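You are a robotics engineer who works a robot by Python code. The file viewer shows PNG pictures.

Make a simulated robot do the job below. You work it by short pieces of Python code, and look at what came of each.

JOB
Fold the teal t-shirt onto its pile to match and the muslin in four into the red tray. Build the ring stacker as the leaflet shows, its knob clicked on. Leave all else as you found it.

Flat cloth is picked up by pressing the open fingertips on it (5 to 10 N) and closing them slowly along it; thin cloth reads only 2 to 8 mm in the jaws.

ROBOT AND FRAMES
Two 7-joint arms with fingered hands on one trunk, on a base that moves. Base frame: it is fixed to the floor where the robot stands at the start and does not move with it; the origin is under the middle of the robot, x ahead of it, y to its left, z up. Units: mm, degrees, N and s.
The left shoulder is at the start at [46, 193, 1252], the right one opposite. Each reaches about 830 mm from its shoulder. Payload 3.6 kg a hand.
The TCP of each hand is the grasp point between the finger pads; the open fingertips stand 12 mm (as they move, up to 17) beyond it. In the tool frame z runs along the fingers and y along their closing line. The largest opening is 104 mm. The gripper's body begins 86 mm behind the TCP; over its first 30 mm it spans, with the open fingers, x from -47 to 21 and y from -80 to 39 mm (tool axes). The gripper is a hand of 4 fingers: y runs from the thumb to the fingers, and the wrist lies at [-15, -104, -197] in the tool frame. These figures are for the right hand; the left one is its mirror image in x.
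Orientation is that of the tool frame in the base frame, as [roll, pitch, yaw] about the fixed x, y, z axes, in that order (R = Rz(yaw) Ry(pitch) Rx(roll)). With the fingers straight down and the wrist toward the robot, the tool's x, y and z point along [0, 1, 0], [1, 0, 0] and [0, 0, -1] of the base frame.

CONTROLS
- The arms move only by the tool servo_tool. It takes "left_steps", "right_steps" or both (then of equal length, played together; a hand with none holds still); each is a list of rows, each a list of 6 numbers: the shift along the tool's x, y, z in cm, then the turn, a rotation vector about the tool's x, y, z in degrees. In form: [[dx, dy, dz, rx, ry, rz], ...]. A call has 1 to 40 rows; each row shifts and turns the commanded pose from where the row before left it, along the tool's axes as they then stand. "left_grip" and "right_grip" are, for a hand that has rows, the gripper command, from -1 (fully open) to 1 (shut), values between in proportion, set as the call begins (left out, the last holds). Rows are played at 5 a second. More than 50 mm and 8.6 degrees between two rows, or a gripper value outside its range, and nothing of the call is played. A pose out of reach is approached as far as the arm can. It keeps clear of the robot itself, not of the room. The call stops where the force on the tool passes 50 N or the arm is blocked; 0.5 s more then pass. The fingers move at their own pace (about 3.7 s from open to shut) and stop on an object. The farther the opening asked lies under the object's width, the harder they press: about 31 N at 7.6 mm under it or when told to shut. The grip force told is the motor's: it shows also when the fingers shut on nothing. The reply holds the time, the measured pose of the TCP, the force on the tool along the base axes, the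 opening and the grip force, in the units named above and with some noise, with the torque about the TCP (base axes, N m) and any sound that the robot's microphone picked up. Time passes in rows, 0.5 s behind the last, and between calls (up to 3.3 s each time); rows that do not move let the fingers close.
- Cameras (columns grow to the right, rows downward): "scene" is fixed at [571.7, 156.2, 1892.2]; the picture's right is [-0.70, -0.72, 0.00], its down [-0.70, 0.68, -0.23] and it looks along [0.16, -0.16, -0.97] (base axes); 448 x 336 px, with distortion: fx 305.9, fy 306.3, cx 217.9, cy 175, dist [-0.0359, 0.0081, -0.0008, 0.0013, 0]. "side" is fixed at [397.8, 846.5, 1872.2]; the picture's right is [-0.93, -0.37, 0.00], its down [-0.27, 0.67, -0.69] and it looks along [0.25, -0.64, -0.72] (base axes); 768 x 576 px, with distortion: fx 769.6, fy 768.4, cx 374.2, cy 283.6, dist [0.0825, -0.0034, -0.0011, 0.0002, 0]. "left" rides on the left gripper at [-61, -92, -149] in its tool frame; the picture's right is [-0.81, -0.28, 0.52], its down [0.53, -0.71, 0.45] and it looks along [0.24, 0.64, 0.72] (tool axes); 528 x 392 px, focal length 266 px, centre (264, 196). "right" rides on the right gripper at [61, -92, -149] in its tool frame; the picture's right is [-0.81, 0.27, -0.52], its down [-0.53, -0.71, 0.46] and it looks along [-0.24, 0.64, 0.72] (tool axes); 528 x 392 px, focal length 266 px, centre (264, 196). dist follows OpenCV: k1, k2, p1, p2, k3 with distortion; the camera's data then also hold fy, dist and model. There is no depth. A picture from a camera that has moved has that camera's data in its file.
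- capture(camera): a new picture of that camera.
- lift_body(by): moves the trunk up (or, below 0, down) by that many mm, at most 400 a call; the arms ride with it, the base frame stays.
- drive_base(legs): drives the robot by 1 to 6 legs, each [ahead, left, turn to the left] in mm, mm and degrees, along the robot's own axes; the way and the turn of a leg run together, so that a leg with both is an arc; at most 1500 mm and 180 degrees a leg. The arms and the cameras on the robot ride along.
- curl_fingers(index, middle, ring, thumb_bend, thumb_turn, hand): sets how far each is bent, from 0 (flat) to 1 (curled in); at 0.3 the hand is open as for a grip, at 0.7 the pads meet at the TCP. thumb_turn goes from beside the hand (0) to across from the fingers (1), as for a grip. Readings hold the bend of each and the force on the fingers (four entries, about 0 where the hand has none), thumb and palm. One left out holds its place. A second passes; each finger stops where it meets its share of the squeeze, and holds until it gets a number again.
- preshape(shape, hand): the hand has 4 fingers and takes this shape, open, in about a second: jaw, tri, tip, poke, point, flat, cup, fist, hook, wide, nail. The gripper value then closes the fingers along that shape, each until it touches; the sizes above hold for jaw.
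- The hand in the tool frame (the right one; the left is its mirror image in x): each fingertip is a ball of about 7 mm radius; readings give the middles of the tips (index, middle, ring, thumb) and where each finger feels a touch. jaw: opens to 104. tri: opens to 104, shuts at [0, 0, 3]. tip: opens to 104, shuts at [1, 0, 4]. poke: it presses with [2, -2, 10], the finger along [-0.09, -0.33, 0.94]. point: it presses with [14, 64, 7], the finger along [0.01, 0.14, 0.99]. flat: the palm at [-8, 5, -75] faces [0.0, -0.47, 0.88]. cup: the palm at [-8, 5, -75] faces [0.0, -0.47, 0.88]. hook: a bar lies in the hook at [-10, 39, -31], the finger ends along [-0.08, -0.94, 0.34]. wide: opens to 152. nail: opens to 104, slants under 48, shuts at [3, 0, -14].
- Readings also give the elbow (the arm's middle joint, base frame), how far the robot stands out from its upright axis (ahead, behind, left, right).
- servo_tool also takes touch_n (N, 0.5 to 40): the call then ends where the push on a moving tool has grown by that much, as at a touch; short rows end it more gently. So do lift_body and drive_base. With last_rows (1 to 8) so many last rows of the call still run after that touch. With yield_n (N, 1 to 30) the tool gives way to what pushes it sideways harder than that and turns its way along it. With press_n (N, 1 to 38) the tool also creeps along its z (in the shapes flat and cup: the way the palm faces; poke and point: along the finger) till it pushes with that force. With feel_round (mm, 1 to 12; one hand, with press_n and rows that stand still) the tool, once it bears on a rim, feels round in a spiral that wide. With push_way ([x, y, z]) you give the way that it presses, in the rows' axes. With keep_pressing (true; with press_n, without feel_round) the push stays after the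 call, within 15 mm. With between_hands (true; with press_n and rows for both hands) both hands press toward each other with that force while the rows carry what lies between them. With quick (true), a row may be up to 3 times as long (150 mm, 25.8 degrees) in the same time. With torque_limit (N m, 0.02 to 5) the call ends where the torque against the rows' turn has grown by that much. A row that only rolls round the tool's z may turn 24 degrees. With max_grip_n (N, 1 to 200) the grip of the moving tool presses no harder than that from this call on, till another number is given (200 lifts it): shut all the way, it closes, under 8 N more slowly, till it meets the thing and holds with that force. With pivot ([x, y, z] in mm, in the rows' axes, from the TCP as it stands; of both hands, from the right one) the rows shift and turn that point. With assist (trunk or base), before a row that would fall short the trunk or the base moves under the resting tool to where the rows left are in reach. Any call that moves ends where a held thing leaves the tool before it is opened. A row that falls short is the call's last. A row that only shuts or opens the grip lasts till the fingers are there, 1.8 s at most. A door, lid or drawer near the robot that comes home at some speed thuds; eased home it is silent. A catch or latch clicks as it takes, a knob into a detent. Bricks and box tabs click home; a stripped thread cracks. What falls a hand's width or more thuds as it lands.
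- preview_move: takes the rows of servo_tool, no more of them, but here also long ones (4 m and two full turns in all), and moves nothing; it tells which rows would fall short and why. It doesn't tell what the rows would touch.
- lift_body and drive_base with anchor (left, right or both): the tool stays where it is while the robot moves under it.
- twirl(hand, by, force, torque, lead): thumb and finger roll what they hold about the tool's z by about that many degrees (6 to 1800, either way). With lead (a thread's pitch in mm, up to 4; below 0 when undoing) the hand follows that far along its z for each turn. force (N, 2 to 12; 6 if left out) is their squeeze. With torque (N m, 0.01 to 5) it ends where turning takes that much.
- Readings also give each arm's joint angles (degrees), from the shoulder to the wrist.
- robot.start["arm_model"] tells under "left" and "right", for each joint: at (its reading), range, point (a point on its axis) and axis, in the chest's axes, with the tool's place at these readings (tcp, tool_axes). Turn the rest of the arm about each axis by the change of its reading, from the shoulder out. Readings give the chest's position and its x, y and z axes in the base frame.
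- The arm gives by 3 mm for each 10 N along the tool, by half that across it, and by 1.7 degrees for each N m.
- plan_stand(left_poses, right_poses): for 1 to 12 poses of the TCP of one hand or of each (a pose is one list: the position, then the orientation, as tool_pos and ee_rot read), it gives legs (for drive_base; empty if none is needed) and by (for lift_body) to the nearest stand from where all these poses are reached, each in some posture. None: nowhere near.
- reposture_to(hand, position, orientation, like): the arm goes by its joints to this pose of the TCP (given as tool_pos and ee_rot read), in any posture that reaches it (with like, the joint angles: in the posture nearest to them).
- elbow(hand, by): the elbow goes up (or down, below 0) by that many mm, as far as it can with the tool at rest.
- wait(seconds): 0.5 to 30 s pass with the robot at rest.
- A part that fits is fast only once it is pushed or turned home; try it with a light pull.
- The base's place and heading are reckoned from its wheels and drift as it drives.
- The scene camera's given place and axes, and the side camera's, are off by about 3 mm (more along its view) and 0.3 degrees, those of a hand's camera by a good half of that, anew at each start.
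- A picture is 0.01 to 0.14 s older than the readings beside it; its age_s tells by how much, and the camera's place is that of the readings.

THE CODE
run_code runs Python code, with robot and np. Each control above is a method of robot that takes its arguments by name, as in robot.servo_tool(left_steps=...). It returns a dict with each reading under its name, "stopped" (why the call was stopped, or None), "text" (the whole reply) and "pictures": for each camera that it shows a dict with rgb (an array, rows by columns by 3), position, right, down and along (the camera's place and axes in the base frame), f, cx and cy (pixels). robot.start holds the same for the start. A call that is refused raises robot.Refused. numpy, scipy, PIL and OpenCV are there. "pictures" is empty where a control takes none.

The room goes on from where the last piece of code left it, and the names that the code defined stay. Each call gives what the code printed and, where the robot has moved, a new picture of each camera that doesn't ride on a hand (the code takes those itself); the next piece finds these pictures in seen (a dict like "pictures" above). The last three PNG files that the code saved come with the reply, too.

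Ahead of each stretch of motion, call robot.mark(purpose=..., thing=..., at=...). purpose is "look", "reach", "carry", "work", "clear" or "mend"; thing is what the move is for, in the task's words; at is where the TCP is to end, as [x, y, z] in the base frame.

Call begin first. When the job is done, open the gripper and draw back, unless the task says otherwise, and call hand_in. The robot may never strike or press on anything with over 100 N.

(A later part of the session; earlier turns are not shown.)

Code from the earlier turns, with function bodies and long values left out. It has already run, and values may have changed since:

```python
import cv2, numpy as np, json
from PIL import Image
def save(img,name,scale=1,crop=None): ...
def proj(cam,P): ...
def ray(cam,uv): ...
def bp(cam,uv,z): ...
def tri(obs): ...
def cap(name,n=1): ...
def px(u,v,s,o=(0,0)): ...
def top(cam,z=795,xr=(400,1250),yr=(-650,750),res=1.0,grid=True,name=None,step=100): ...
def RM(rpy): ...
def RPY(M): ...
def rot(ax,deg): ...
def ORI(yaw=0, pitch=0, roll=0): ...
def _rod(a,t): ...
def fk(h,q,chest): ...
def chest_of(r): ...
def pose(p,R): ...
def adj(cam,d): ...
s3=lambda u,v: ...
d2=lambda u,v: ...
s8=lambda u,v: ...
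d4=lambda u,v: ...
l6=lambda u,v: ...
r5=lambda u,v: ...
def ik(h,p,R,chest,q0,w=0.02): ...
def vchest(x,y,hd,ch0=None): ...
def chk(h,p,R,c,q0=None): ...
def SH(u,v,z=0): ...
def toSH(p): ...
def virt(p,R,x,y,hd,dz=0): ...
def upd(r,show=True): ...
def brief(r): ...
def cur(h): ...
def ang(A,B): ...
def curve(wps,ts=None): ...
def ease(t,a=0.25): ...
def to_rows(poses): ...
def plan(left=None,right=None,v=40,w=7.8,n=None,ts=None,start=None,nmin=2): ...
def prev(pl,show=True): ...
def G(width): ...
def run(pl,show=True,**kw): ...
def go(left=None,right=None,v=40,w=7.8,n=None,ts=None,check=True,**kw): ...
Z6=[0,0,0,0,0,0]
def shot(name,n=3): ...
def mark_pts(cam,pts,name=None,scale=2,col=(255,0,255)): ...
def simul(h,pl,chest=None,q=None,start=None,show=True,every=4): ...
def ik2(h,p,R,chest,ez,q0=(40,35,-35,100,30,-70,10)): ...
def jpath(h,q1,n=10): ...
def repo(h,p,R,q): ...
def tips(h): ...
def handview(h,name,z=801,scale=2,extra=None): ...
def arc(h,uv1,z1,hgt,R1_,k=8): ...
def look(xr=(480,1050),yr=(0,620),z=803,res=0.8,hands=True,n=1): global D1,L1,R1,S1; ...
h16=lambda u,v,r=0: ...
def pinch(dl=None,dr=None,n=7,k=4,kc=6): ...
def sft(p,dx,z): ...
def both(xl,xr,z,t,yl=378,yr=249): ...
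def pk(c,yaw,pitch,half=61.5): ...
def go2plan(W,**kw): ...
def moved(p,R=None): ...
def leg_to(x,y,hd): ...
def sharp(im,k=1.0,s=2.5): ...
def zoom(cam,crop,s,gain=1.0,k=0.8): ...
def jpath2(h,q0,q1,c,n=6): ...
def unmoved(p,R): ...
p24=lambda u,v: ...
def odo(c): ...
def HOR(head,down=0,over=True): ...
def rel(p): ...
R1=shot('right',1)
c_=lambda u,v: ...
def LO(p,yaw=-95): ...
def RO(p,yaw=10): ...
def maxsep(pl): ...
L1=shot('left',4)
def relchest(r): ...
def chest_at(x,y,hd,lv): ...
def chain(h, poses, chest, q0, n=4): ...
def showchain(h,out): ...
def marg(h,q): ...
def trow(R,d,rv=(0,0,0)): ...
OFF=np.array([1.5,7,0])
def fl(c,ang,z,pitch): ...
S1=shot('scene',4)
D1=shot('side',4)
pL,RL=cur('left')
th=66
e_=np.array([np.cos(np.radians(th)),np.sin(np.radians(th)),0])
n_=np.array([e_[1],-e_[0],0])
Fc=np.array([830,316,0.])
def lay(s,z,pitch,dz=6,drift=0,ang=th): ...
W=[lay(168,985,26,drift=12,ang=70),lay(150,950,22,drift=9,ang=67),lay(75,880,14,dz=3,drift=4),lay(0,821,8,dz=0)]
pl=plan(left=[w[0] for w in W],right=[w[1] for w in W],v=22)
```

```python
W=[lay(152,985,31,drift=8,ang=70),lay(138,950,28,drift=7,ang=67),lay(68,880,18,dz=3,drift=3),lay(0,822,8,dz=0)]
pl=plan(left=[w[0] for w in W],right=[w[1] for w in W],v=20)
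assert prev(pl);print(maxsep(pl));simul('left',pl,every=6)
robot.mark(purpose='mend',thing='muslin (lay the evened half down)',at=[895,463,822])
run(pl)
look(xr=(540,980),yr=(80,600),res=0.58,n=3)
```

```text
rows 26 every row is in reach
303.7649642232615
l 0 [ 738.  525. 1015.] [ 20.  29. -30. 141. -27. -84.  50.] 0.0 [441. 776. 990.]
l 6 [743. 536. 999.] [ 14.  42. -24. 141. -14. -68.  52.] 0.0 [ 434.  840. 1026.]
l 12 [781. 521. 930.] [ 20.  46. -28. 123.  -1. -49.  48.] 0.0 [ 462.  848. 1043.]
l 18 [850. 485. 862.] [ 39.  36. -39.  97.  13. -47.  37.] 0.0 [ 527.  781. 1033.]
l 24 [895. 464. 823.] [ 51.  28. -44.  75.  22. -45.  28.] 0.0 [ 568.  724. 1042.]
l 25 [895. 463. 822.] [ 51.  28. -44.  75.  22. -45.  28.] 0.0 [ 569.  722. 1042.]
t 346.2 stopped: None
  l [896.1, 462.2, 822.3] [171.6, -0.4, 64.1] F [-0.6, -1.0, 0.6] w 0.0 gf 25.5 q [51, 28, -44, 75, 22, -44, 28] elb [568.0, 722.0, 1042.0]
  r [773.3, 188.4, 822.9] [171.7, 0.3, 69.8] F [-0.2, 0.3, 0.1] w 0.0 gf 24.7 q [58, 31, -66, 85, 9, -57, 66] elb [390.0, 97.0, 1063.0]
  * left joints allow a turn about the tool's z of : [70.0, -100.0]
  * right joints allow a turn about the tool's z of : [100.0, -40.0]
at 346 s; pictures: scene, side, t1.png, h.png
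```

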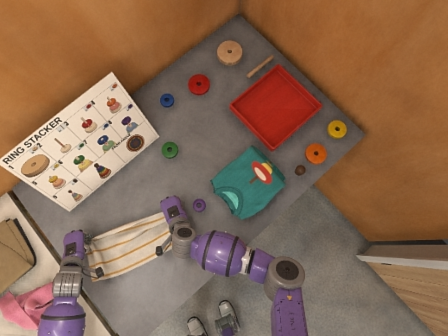

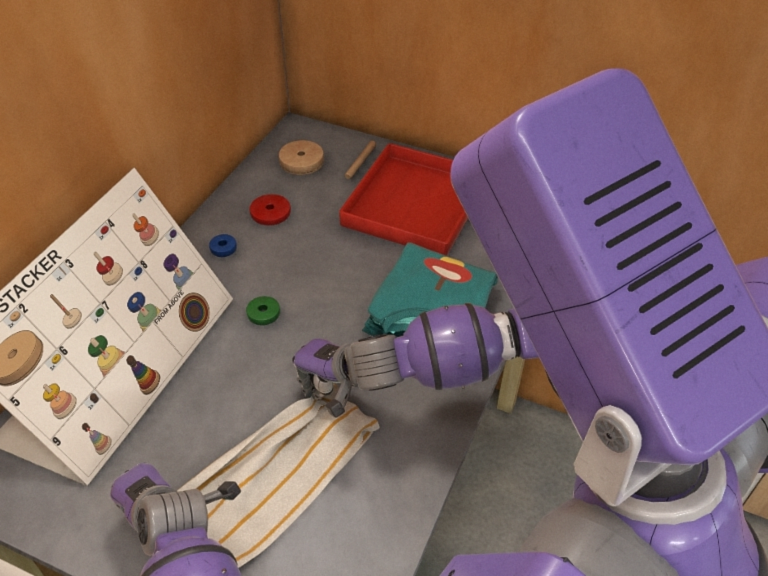

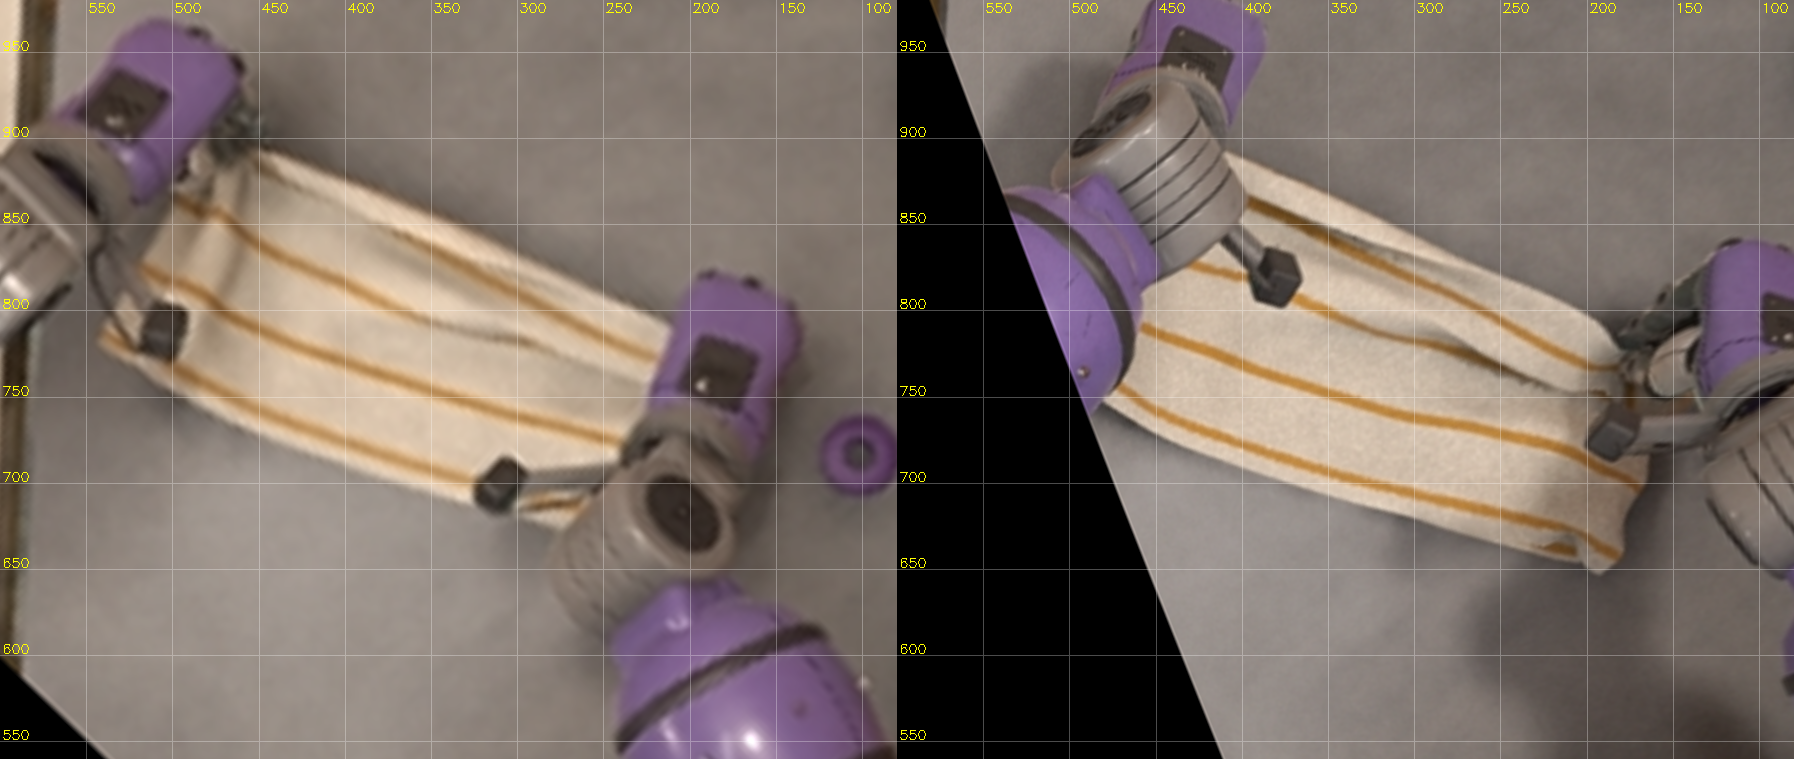

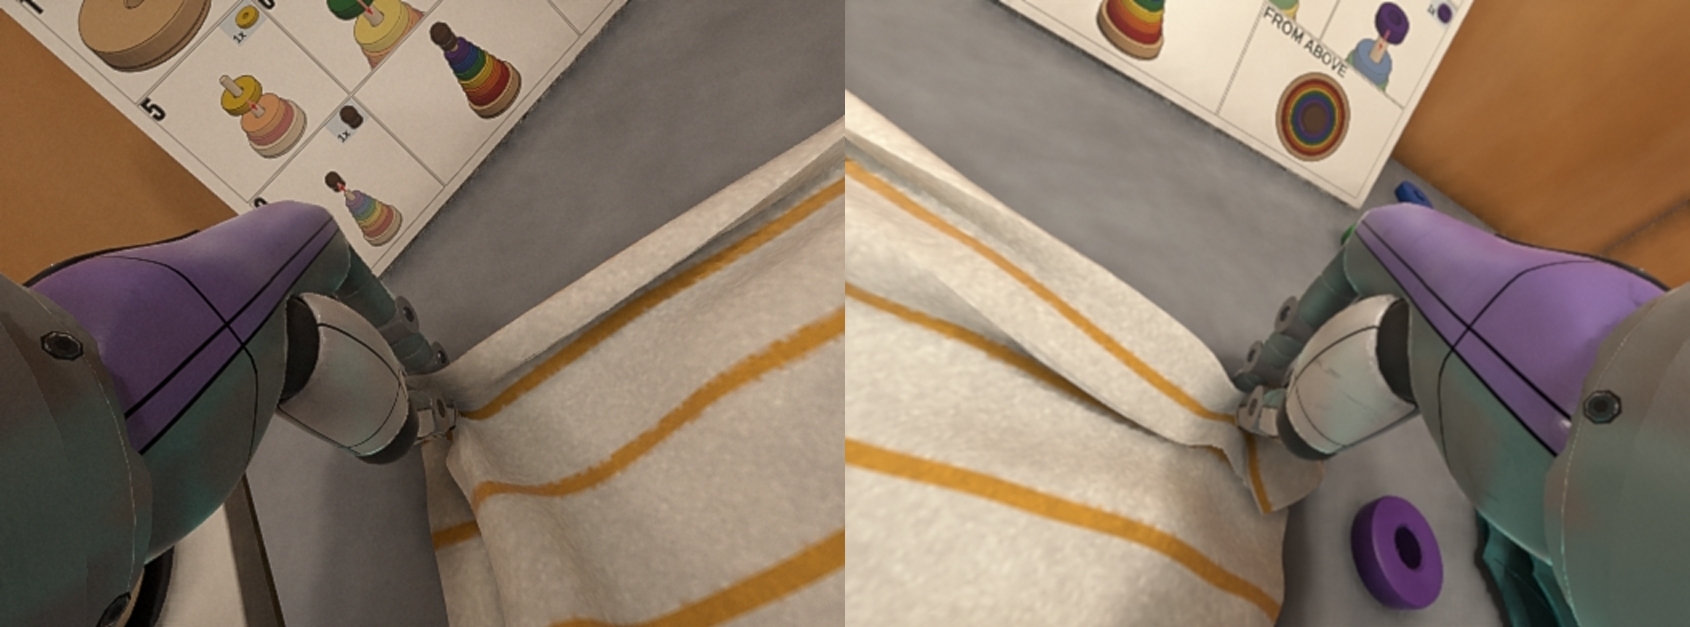

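```python
pL,RL=cur('left');pR,RR=cur('right')
M=rot([0,0,1],5)
a=pL+24*n_;b=pR+50*n_;d=(a-b)/np.linalg.norm(a-b);b=a-299*d
pl=plan(left=[((pL+a)/2+[0,0,8],RL),(a+[0,0,2],M@RL)],right=[((pR+b)/2+[0,0,10],RR),(b+[0,0,2],M@RR)],v=14)
assert prev(pl)
run(pl)
look(xr=(540,980),yr=(80,600),res=0.58,n=3)
```

```text
rows 6 every row is in reach
t 347.7 stopped: None
  l [917.9, 452.2, 824.6] [171.9, 0.0, 69.2] F [-0.6, -0.5, 0.0] w 0.0 gf 24.7 q [54, 23, -42, 68, 18, -46, 32] elb [578.0, 694.0, 1045.0]
  r [820.0, 169.7, 824.1] [172.0, 0.5, 74.9] F [-0.7, 0.2, -0.1] w 0.0 gf 25.0 q [65, 27, -68, 71, 18, -46, 56] elb [424.0, 107.0, 1081.0]
  * left joints allow a turn about the tool's z of : [60.0, -80.0]
  * right joints allow a turn about the tool's z of : [80.0, -30.0]
at 348 s; pictures: scene, side, t1.png, h.png
```

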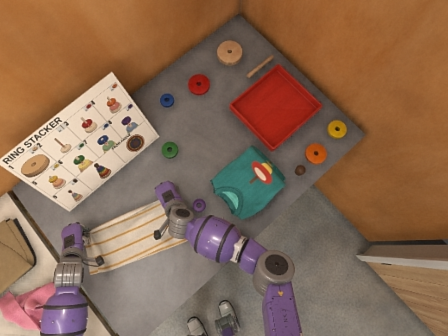

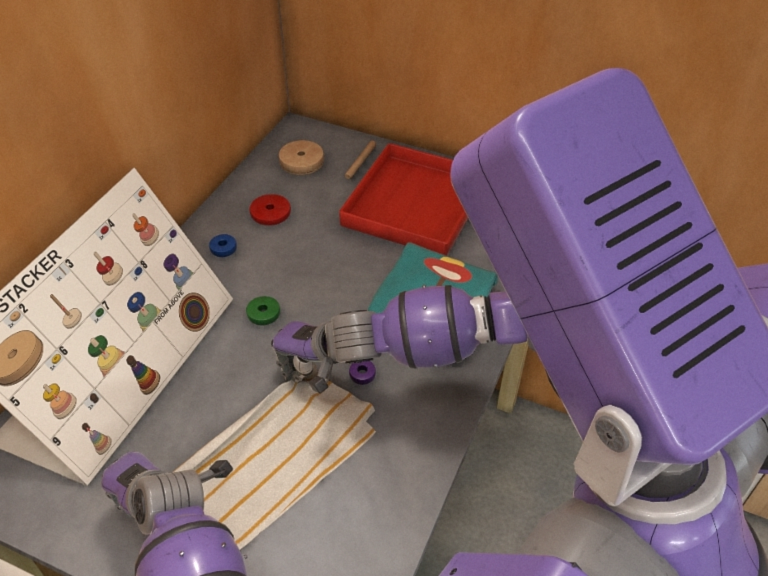

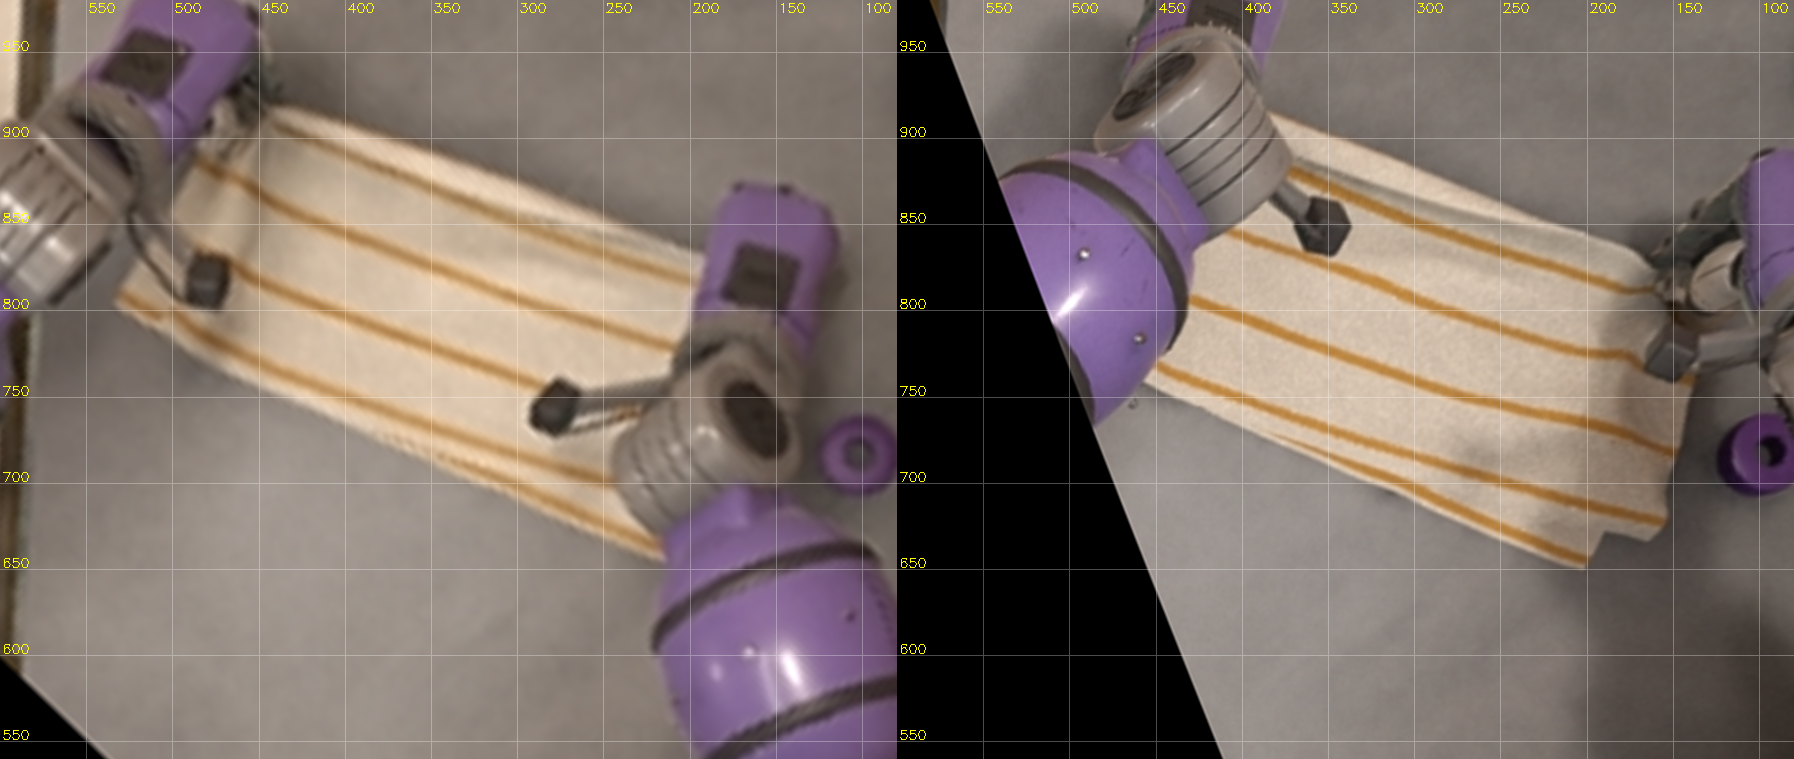

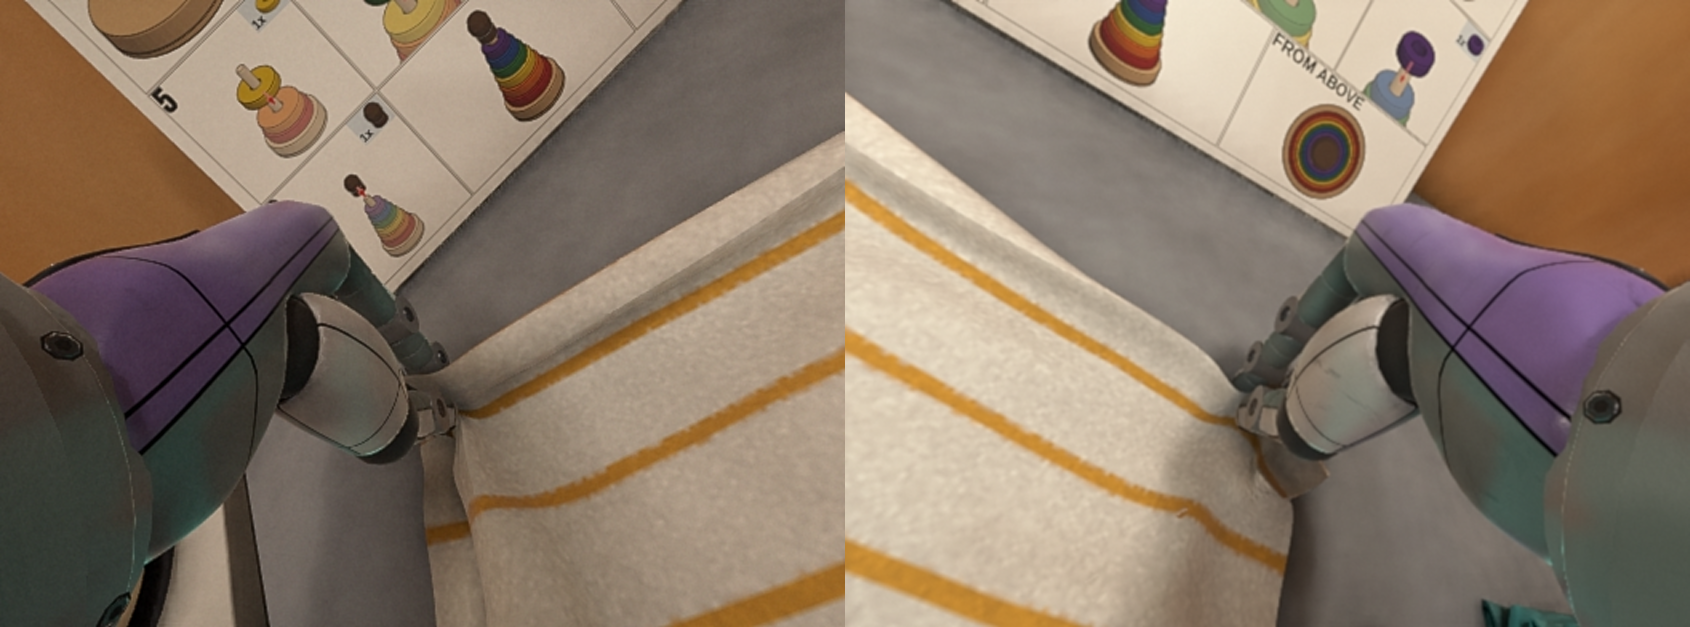

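```python
pL,RL=cur('left');pR,RR=cur('right')
a=pL+12*n_+24*e_;b=pR+22*n_+25*e_
pl=plan(left=[((pL+a)/2+[0,0,8],RL),(a+[0,0,2],RL)],right=[((pR+b)/2+[0,0,12],RR),(b+[0,0,4],RR)],v=12)
assert prev(pl);print(maxsep(pl))
run(pl)
look(xr=(560,1000),yr=(80,600),res=0.58,n=3)
```

```text
rows 5 every row is in reach
299.21527626981356
t 349.3 stopped: None
  l [938.6, 469.5, 827.0] [171.9, 0.0, 69.1] F [-0.7, -0.4, -0.2] w 0.0 gf 25.0 q [56, 23, -42, 63, 22, -43, 27] elb [588.0, 695.0, 1054.0]
  r [849.6, 183.2, 827.7] [172.0, 0.5, 74.8] F [-0.3, -0.1, 0.1] w 0.0 gf 24.6 q [68, 21, -68, 62, 19, -45, 53] elb [450.0, 132.0, 1085.0]
  * left joints allow a turn about the tool's z of : [50.0, -80.0]
  * right joints allow a turn about the tool's z of : [60.0, -30.0]
at 349 s; pictures: scene, side, t1.png, h.png
```

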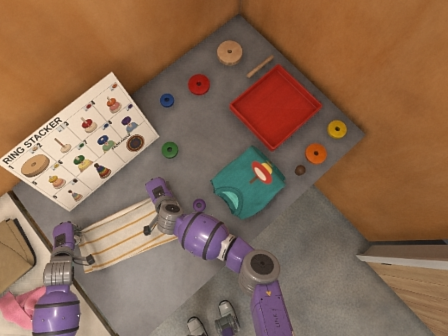

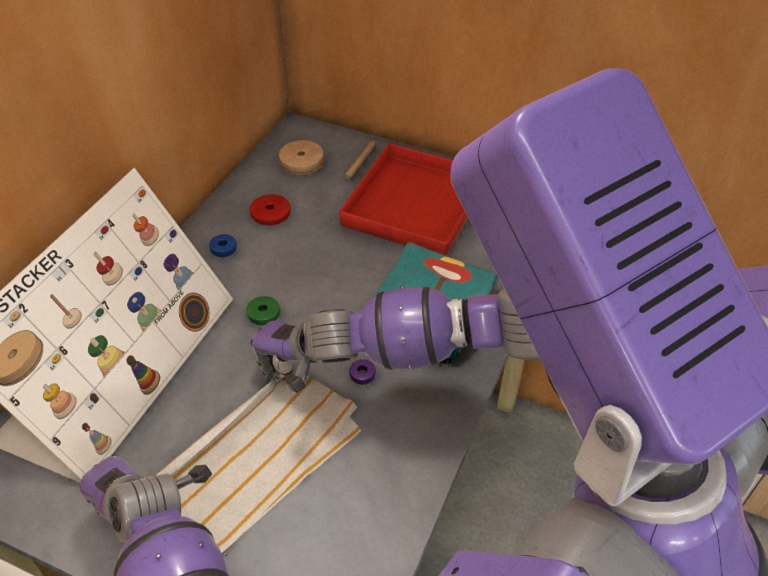

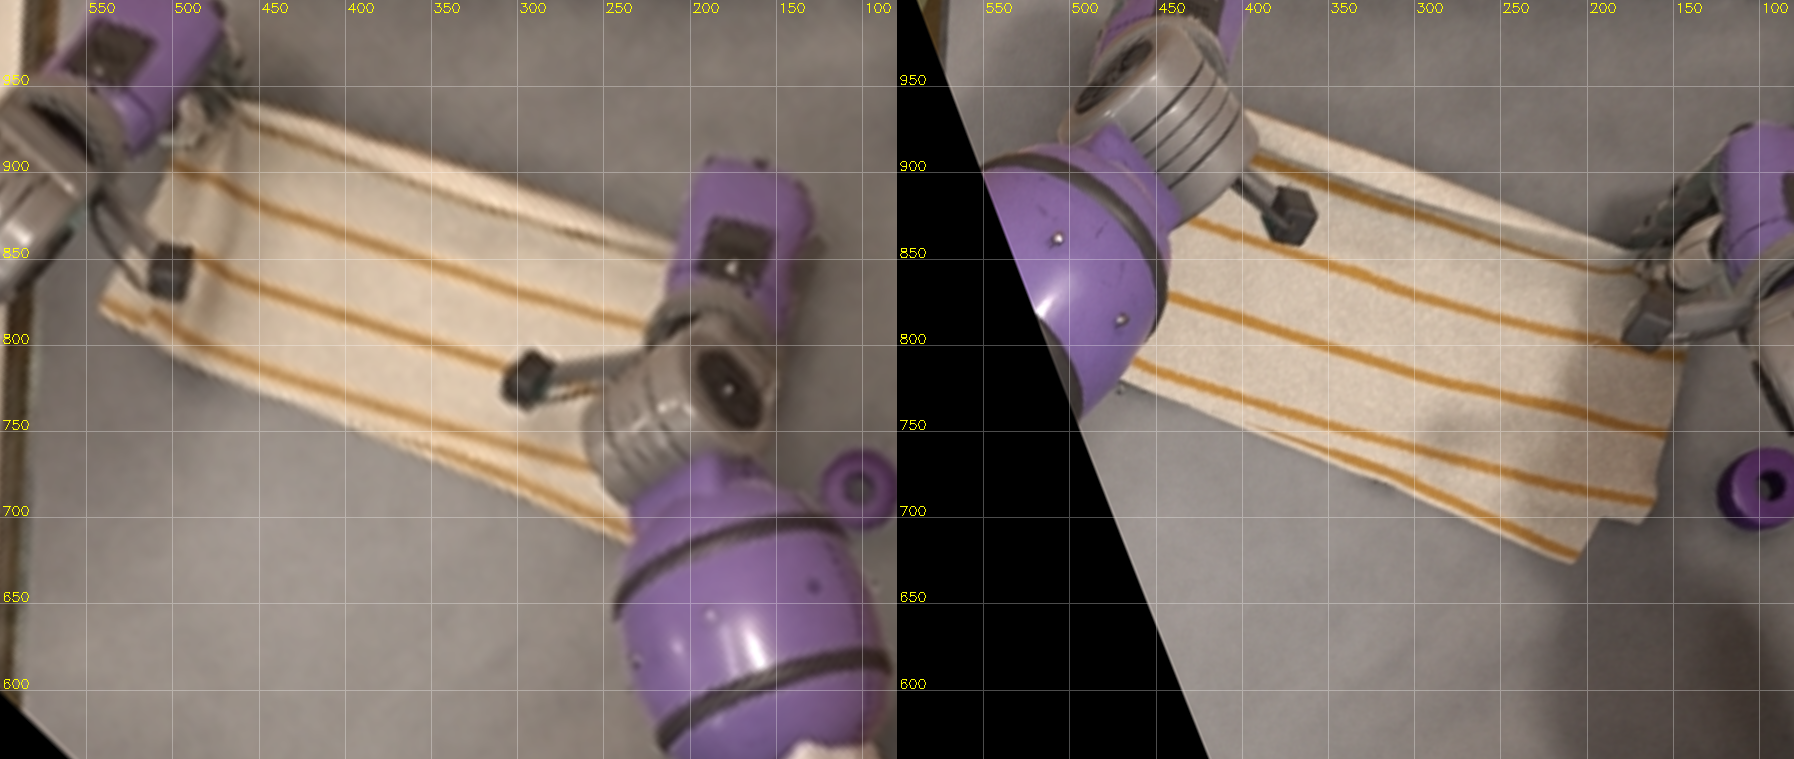

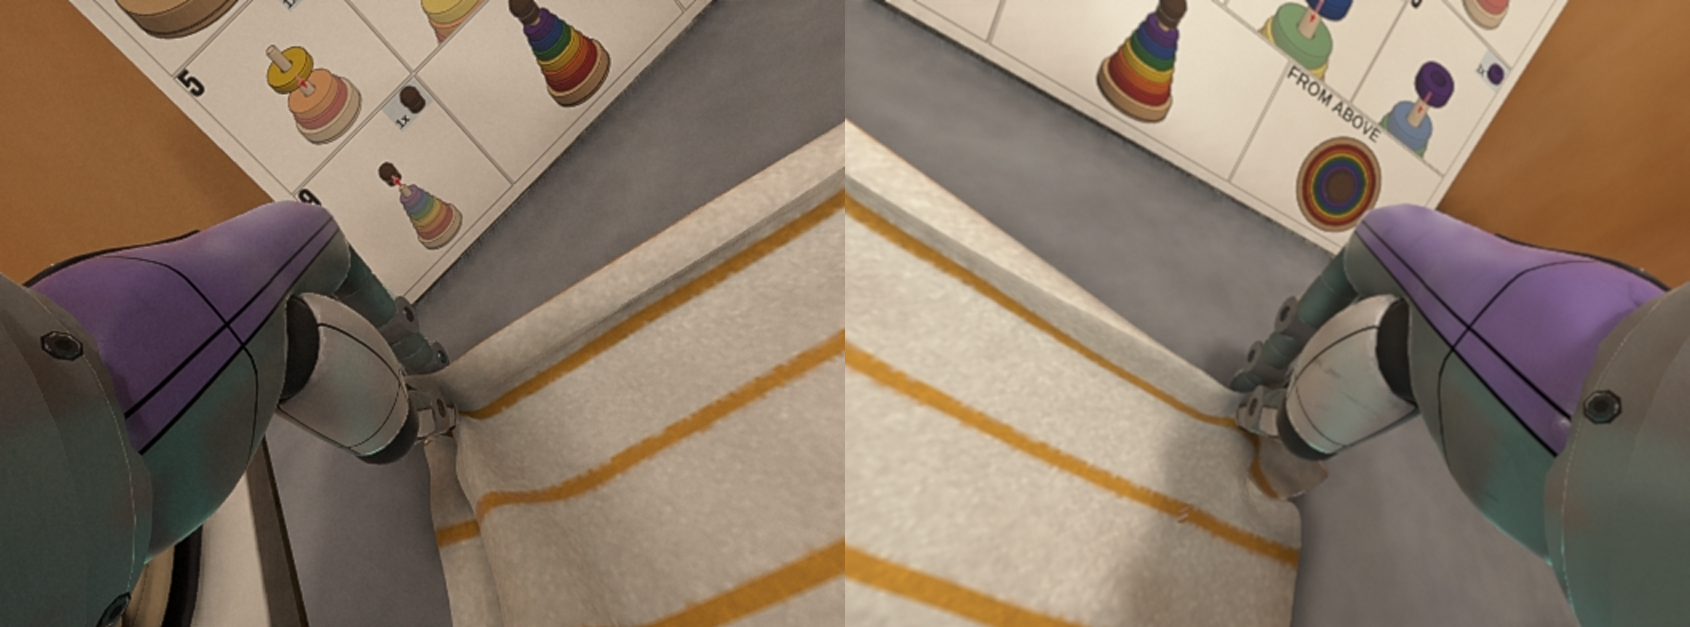

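```python
robot.mark(purpose='mend',thing='muslin (slide the top corner onto the lower one)',at=[728,178,826])
pR,RR=cur('right')
nn=np.array([0.945,-0.327,0])
Rr=ORI(-12,16)
thp=np.array([708,175,0])+OFF+[0,0,835]
tg=thp-Rr@np.array([0,-19,3.5])
pl=plan(right=[(pR+8*nn+[0,0,-3],RR),(pR+12*nn+[0,0,10],RR),(pR+[-10,0,38],ORI(-14,10)),(tg+[25,0,22],ORI(-12,14)),(tg,Rr)],v=30,ts=[0,1.3,2.2,3.4,5.6,7])
assert prev(pl)
run(pl,right_grip=G(26))
print(tips('right').round())
look(xr=(620,900),yr=(80,330),res=0.32,n=3)
Image.fromarray(top(R1,z=804,xr=(620,900),yr=(80,330),res=0.32,step=20)).save('d.png')
```

```text
rows 15 every row is in reach
t 353.3 stopped: None
  l [938.7, 469.7, 826.6] [171.9, 0.0, 69.2] F [-0.6, -0.7, 0.4] w 0.0 gf 24.5 q [56, 24, -42, 63, 22, -43, 27] elb [588.0, 695.0, 1054.0]
  r [727.0, 178.3, 844.1] [164.0, 0.2, 78.1] F [-0.1, -0.4, -0.1] w 27.4 gf 0.0 q [51, 44, -65, 101, 0, -50, 69] elb [329.0, 55.0, 1072.0]
  * right joints allow a turn about the tool's z of : [190.0, -50.0]
[[748. 180. 846.]
 [745. 164. 846.]
 [741. 146. 850.]
 [708. 182. 836.]]
at 353 s; pictures: scene, side, t1.png, h.png, d.png
```

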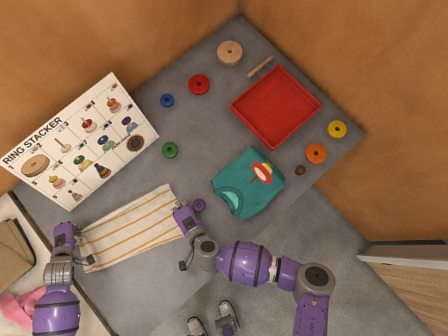

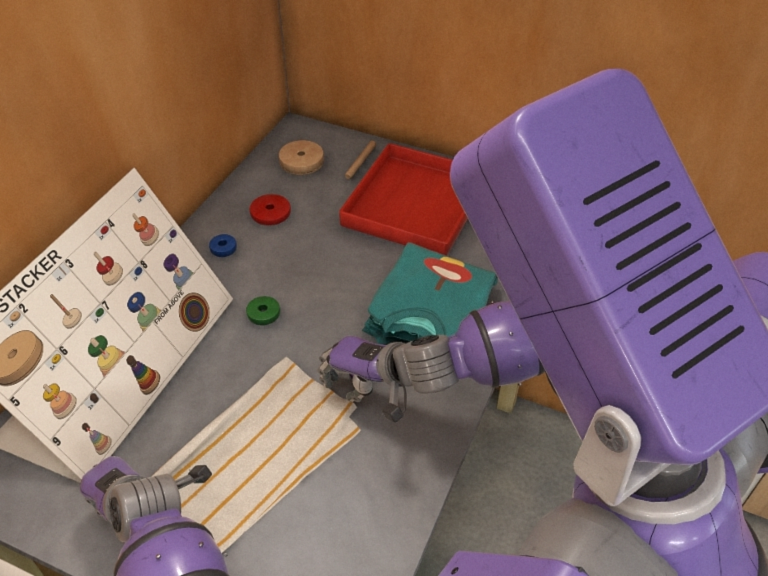

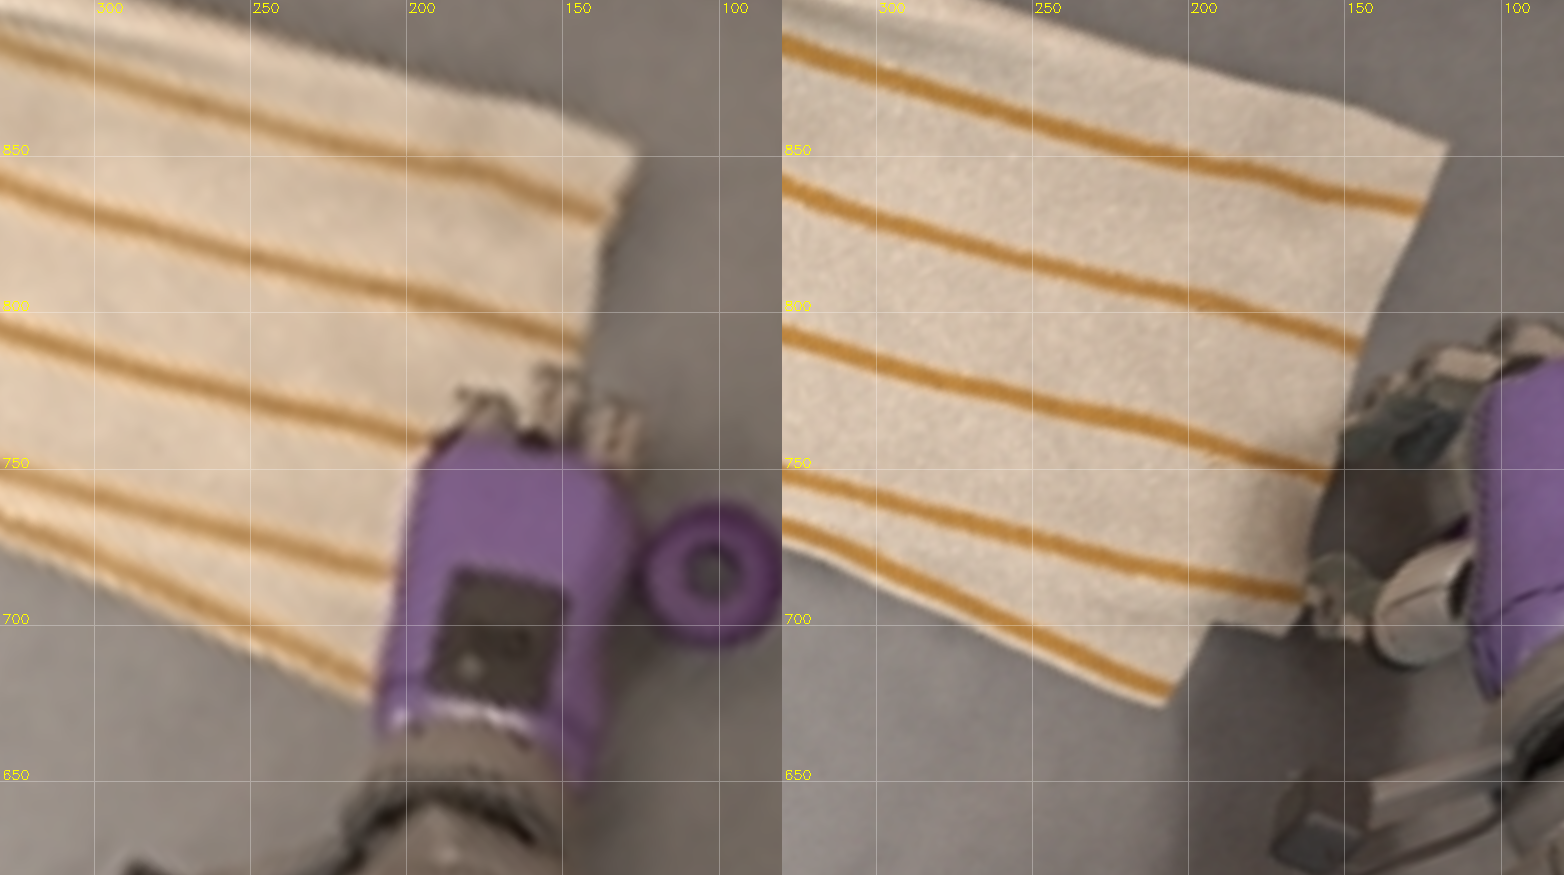

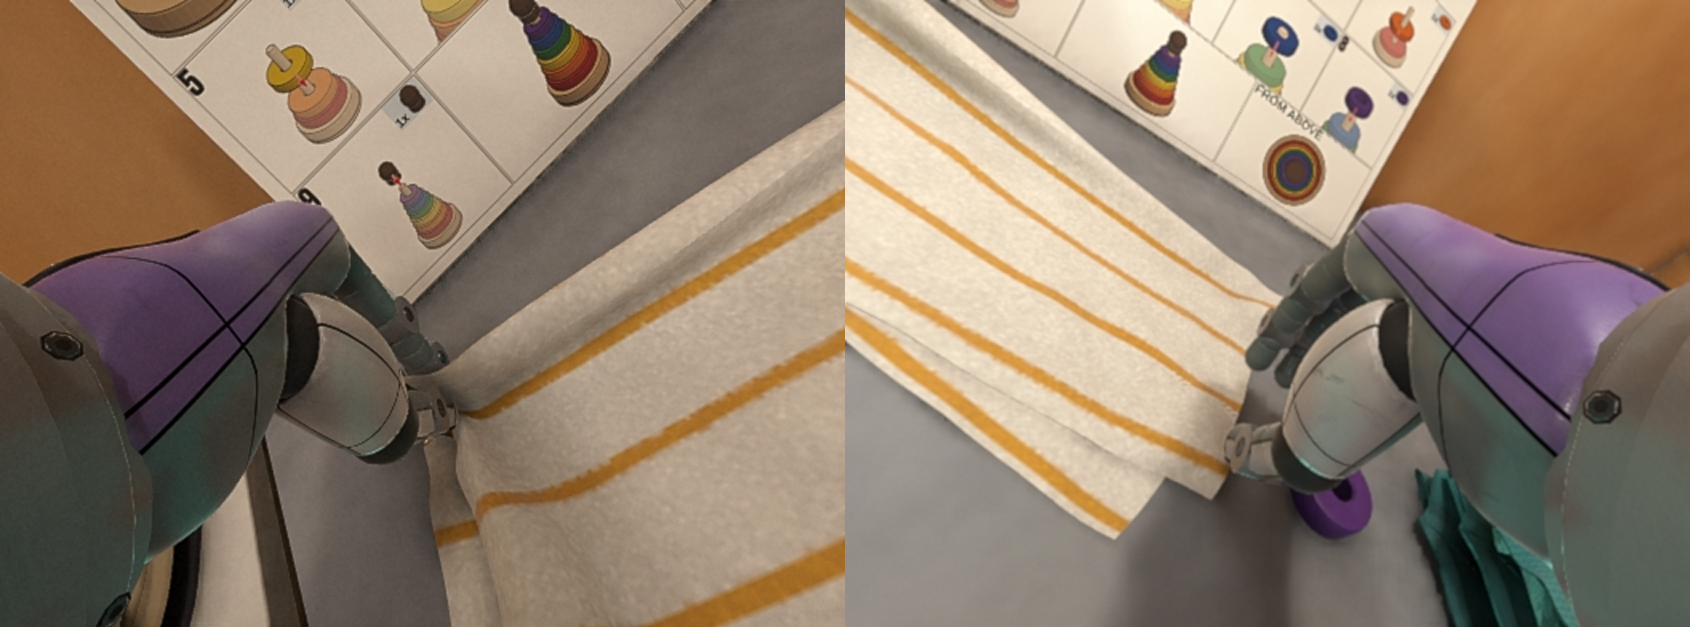

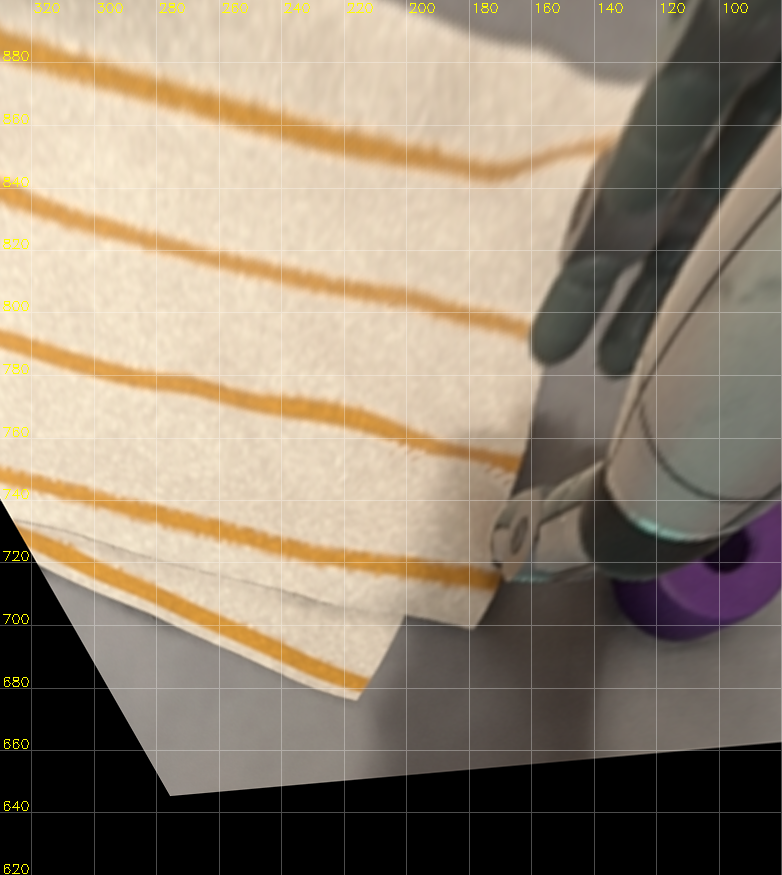

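```python
OFF=np.array([2,8.5,0])
pR,RR=cur('right')
d0=np.array([706.5,181,810])-tips('right')[3]
upd(robot.servo_tool(right_steps=[trow(RR,d0*f) for f in (0.3,0.4,0.22,0.08)]),False)
path=np.array([[706.5,181],[702,184],[694,189],[685,195],[676,200.5],[669,205.5],[665.5,212],[666,219],[668,225],[669,228]])
drag=[trow(RR,np.r_[d,0]) for d in np.diff(path,axis=0)]
upd(robot.servo_tool(right_steps=[Z6]*3+drag,press_n=3,push_way=[float(x) for x in RR.T@[0,0,-1]]))
print(tips('right').round())
look(xr=(620,1000),yr=(80,600),res=0.58,n=3)
Image.fromarray(top(R1,z=804,xr=(620,900),yr=(80,330),res=0.32,step=20)).save('d.png')
```

```text
t 357.3 stopped: None
  l [938.3, 469.6, 826.7] [171.9, 0.0, 69.1] F [-0.3, -0.4, 0.4] w 0.0 gf 24.7 q [56, 23, -42, 63, 22, -43, 27] elb [588.0, 695.0, 1054.0]
  r [686.9, 223.0, 819.5] [164.0, 0.3, 78.1] F [-1.4, -1.9, 6.5] w 25.6 gf 0.2 q [42, 41, -64, 106, -10, -55, 72] elb [306.0, 73.0, 1045.0]
  * right_touch : [None, None, None, [2.3, -24.5, 12.2]]
  * right joints allow a turn about the tool's z of : [180.0, -80.0]
[[708. 225. 821.]
 [705. 209. 821.]
 [701. 191. 826.]
 [667. 226. 810.]]
at 357 s; pictures: scene, side, t1.png, h.png, d.png
```

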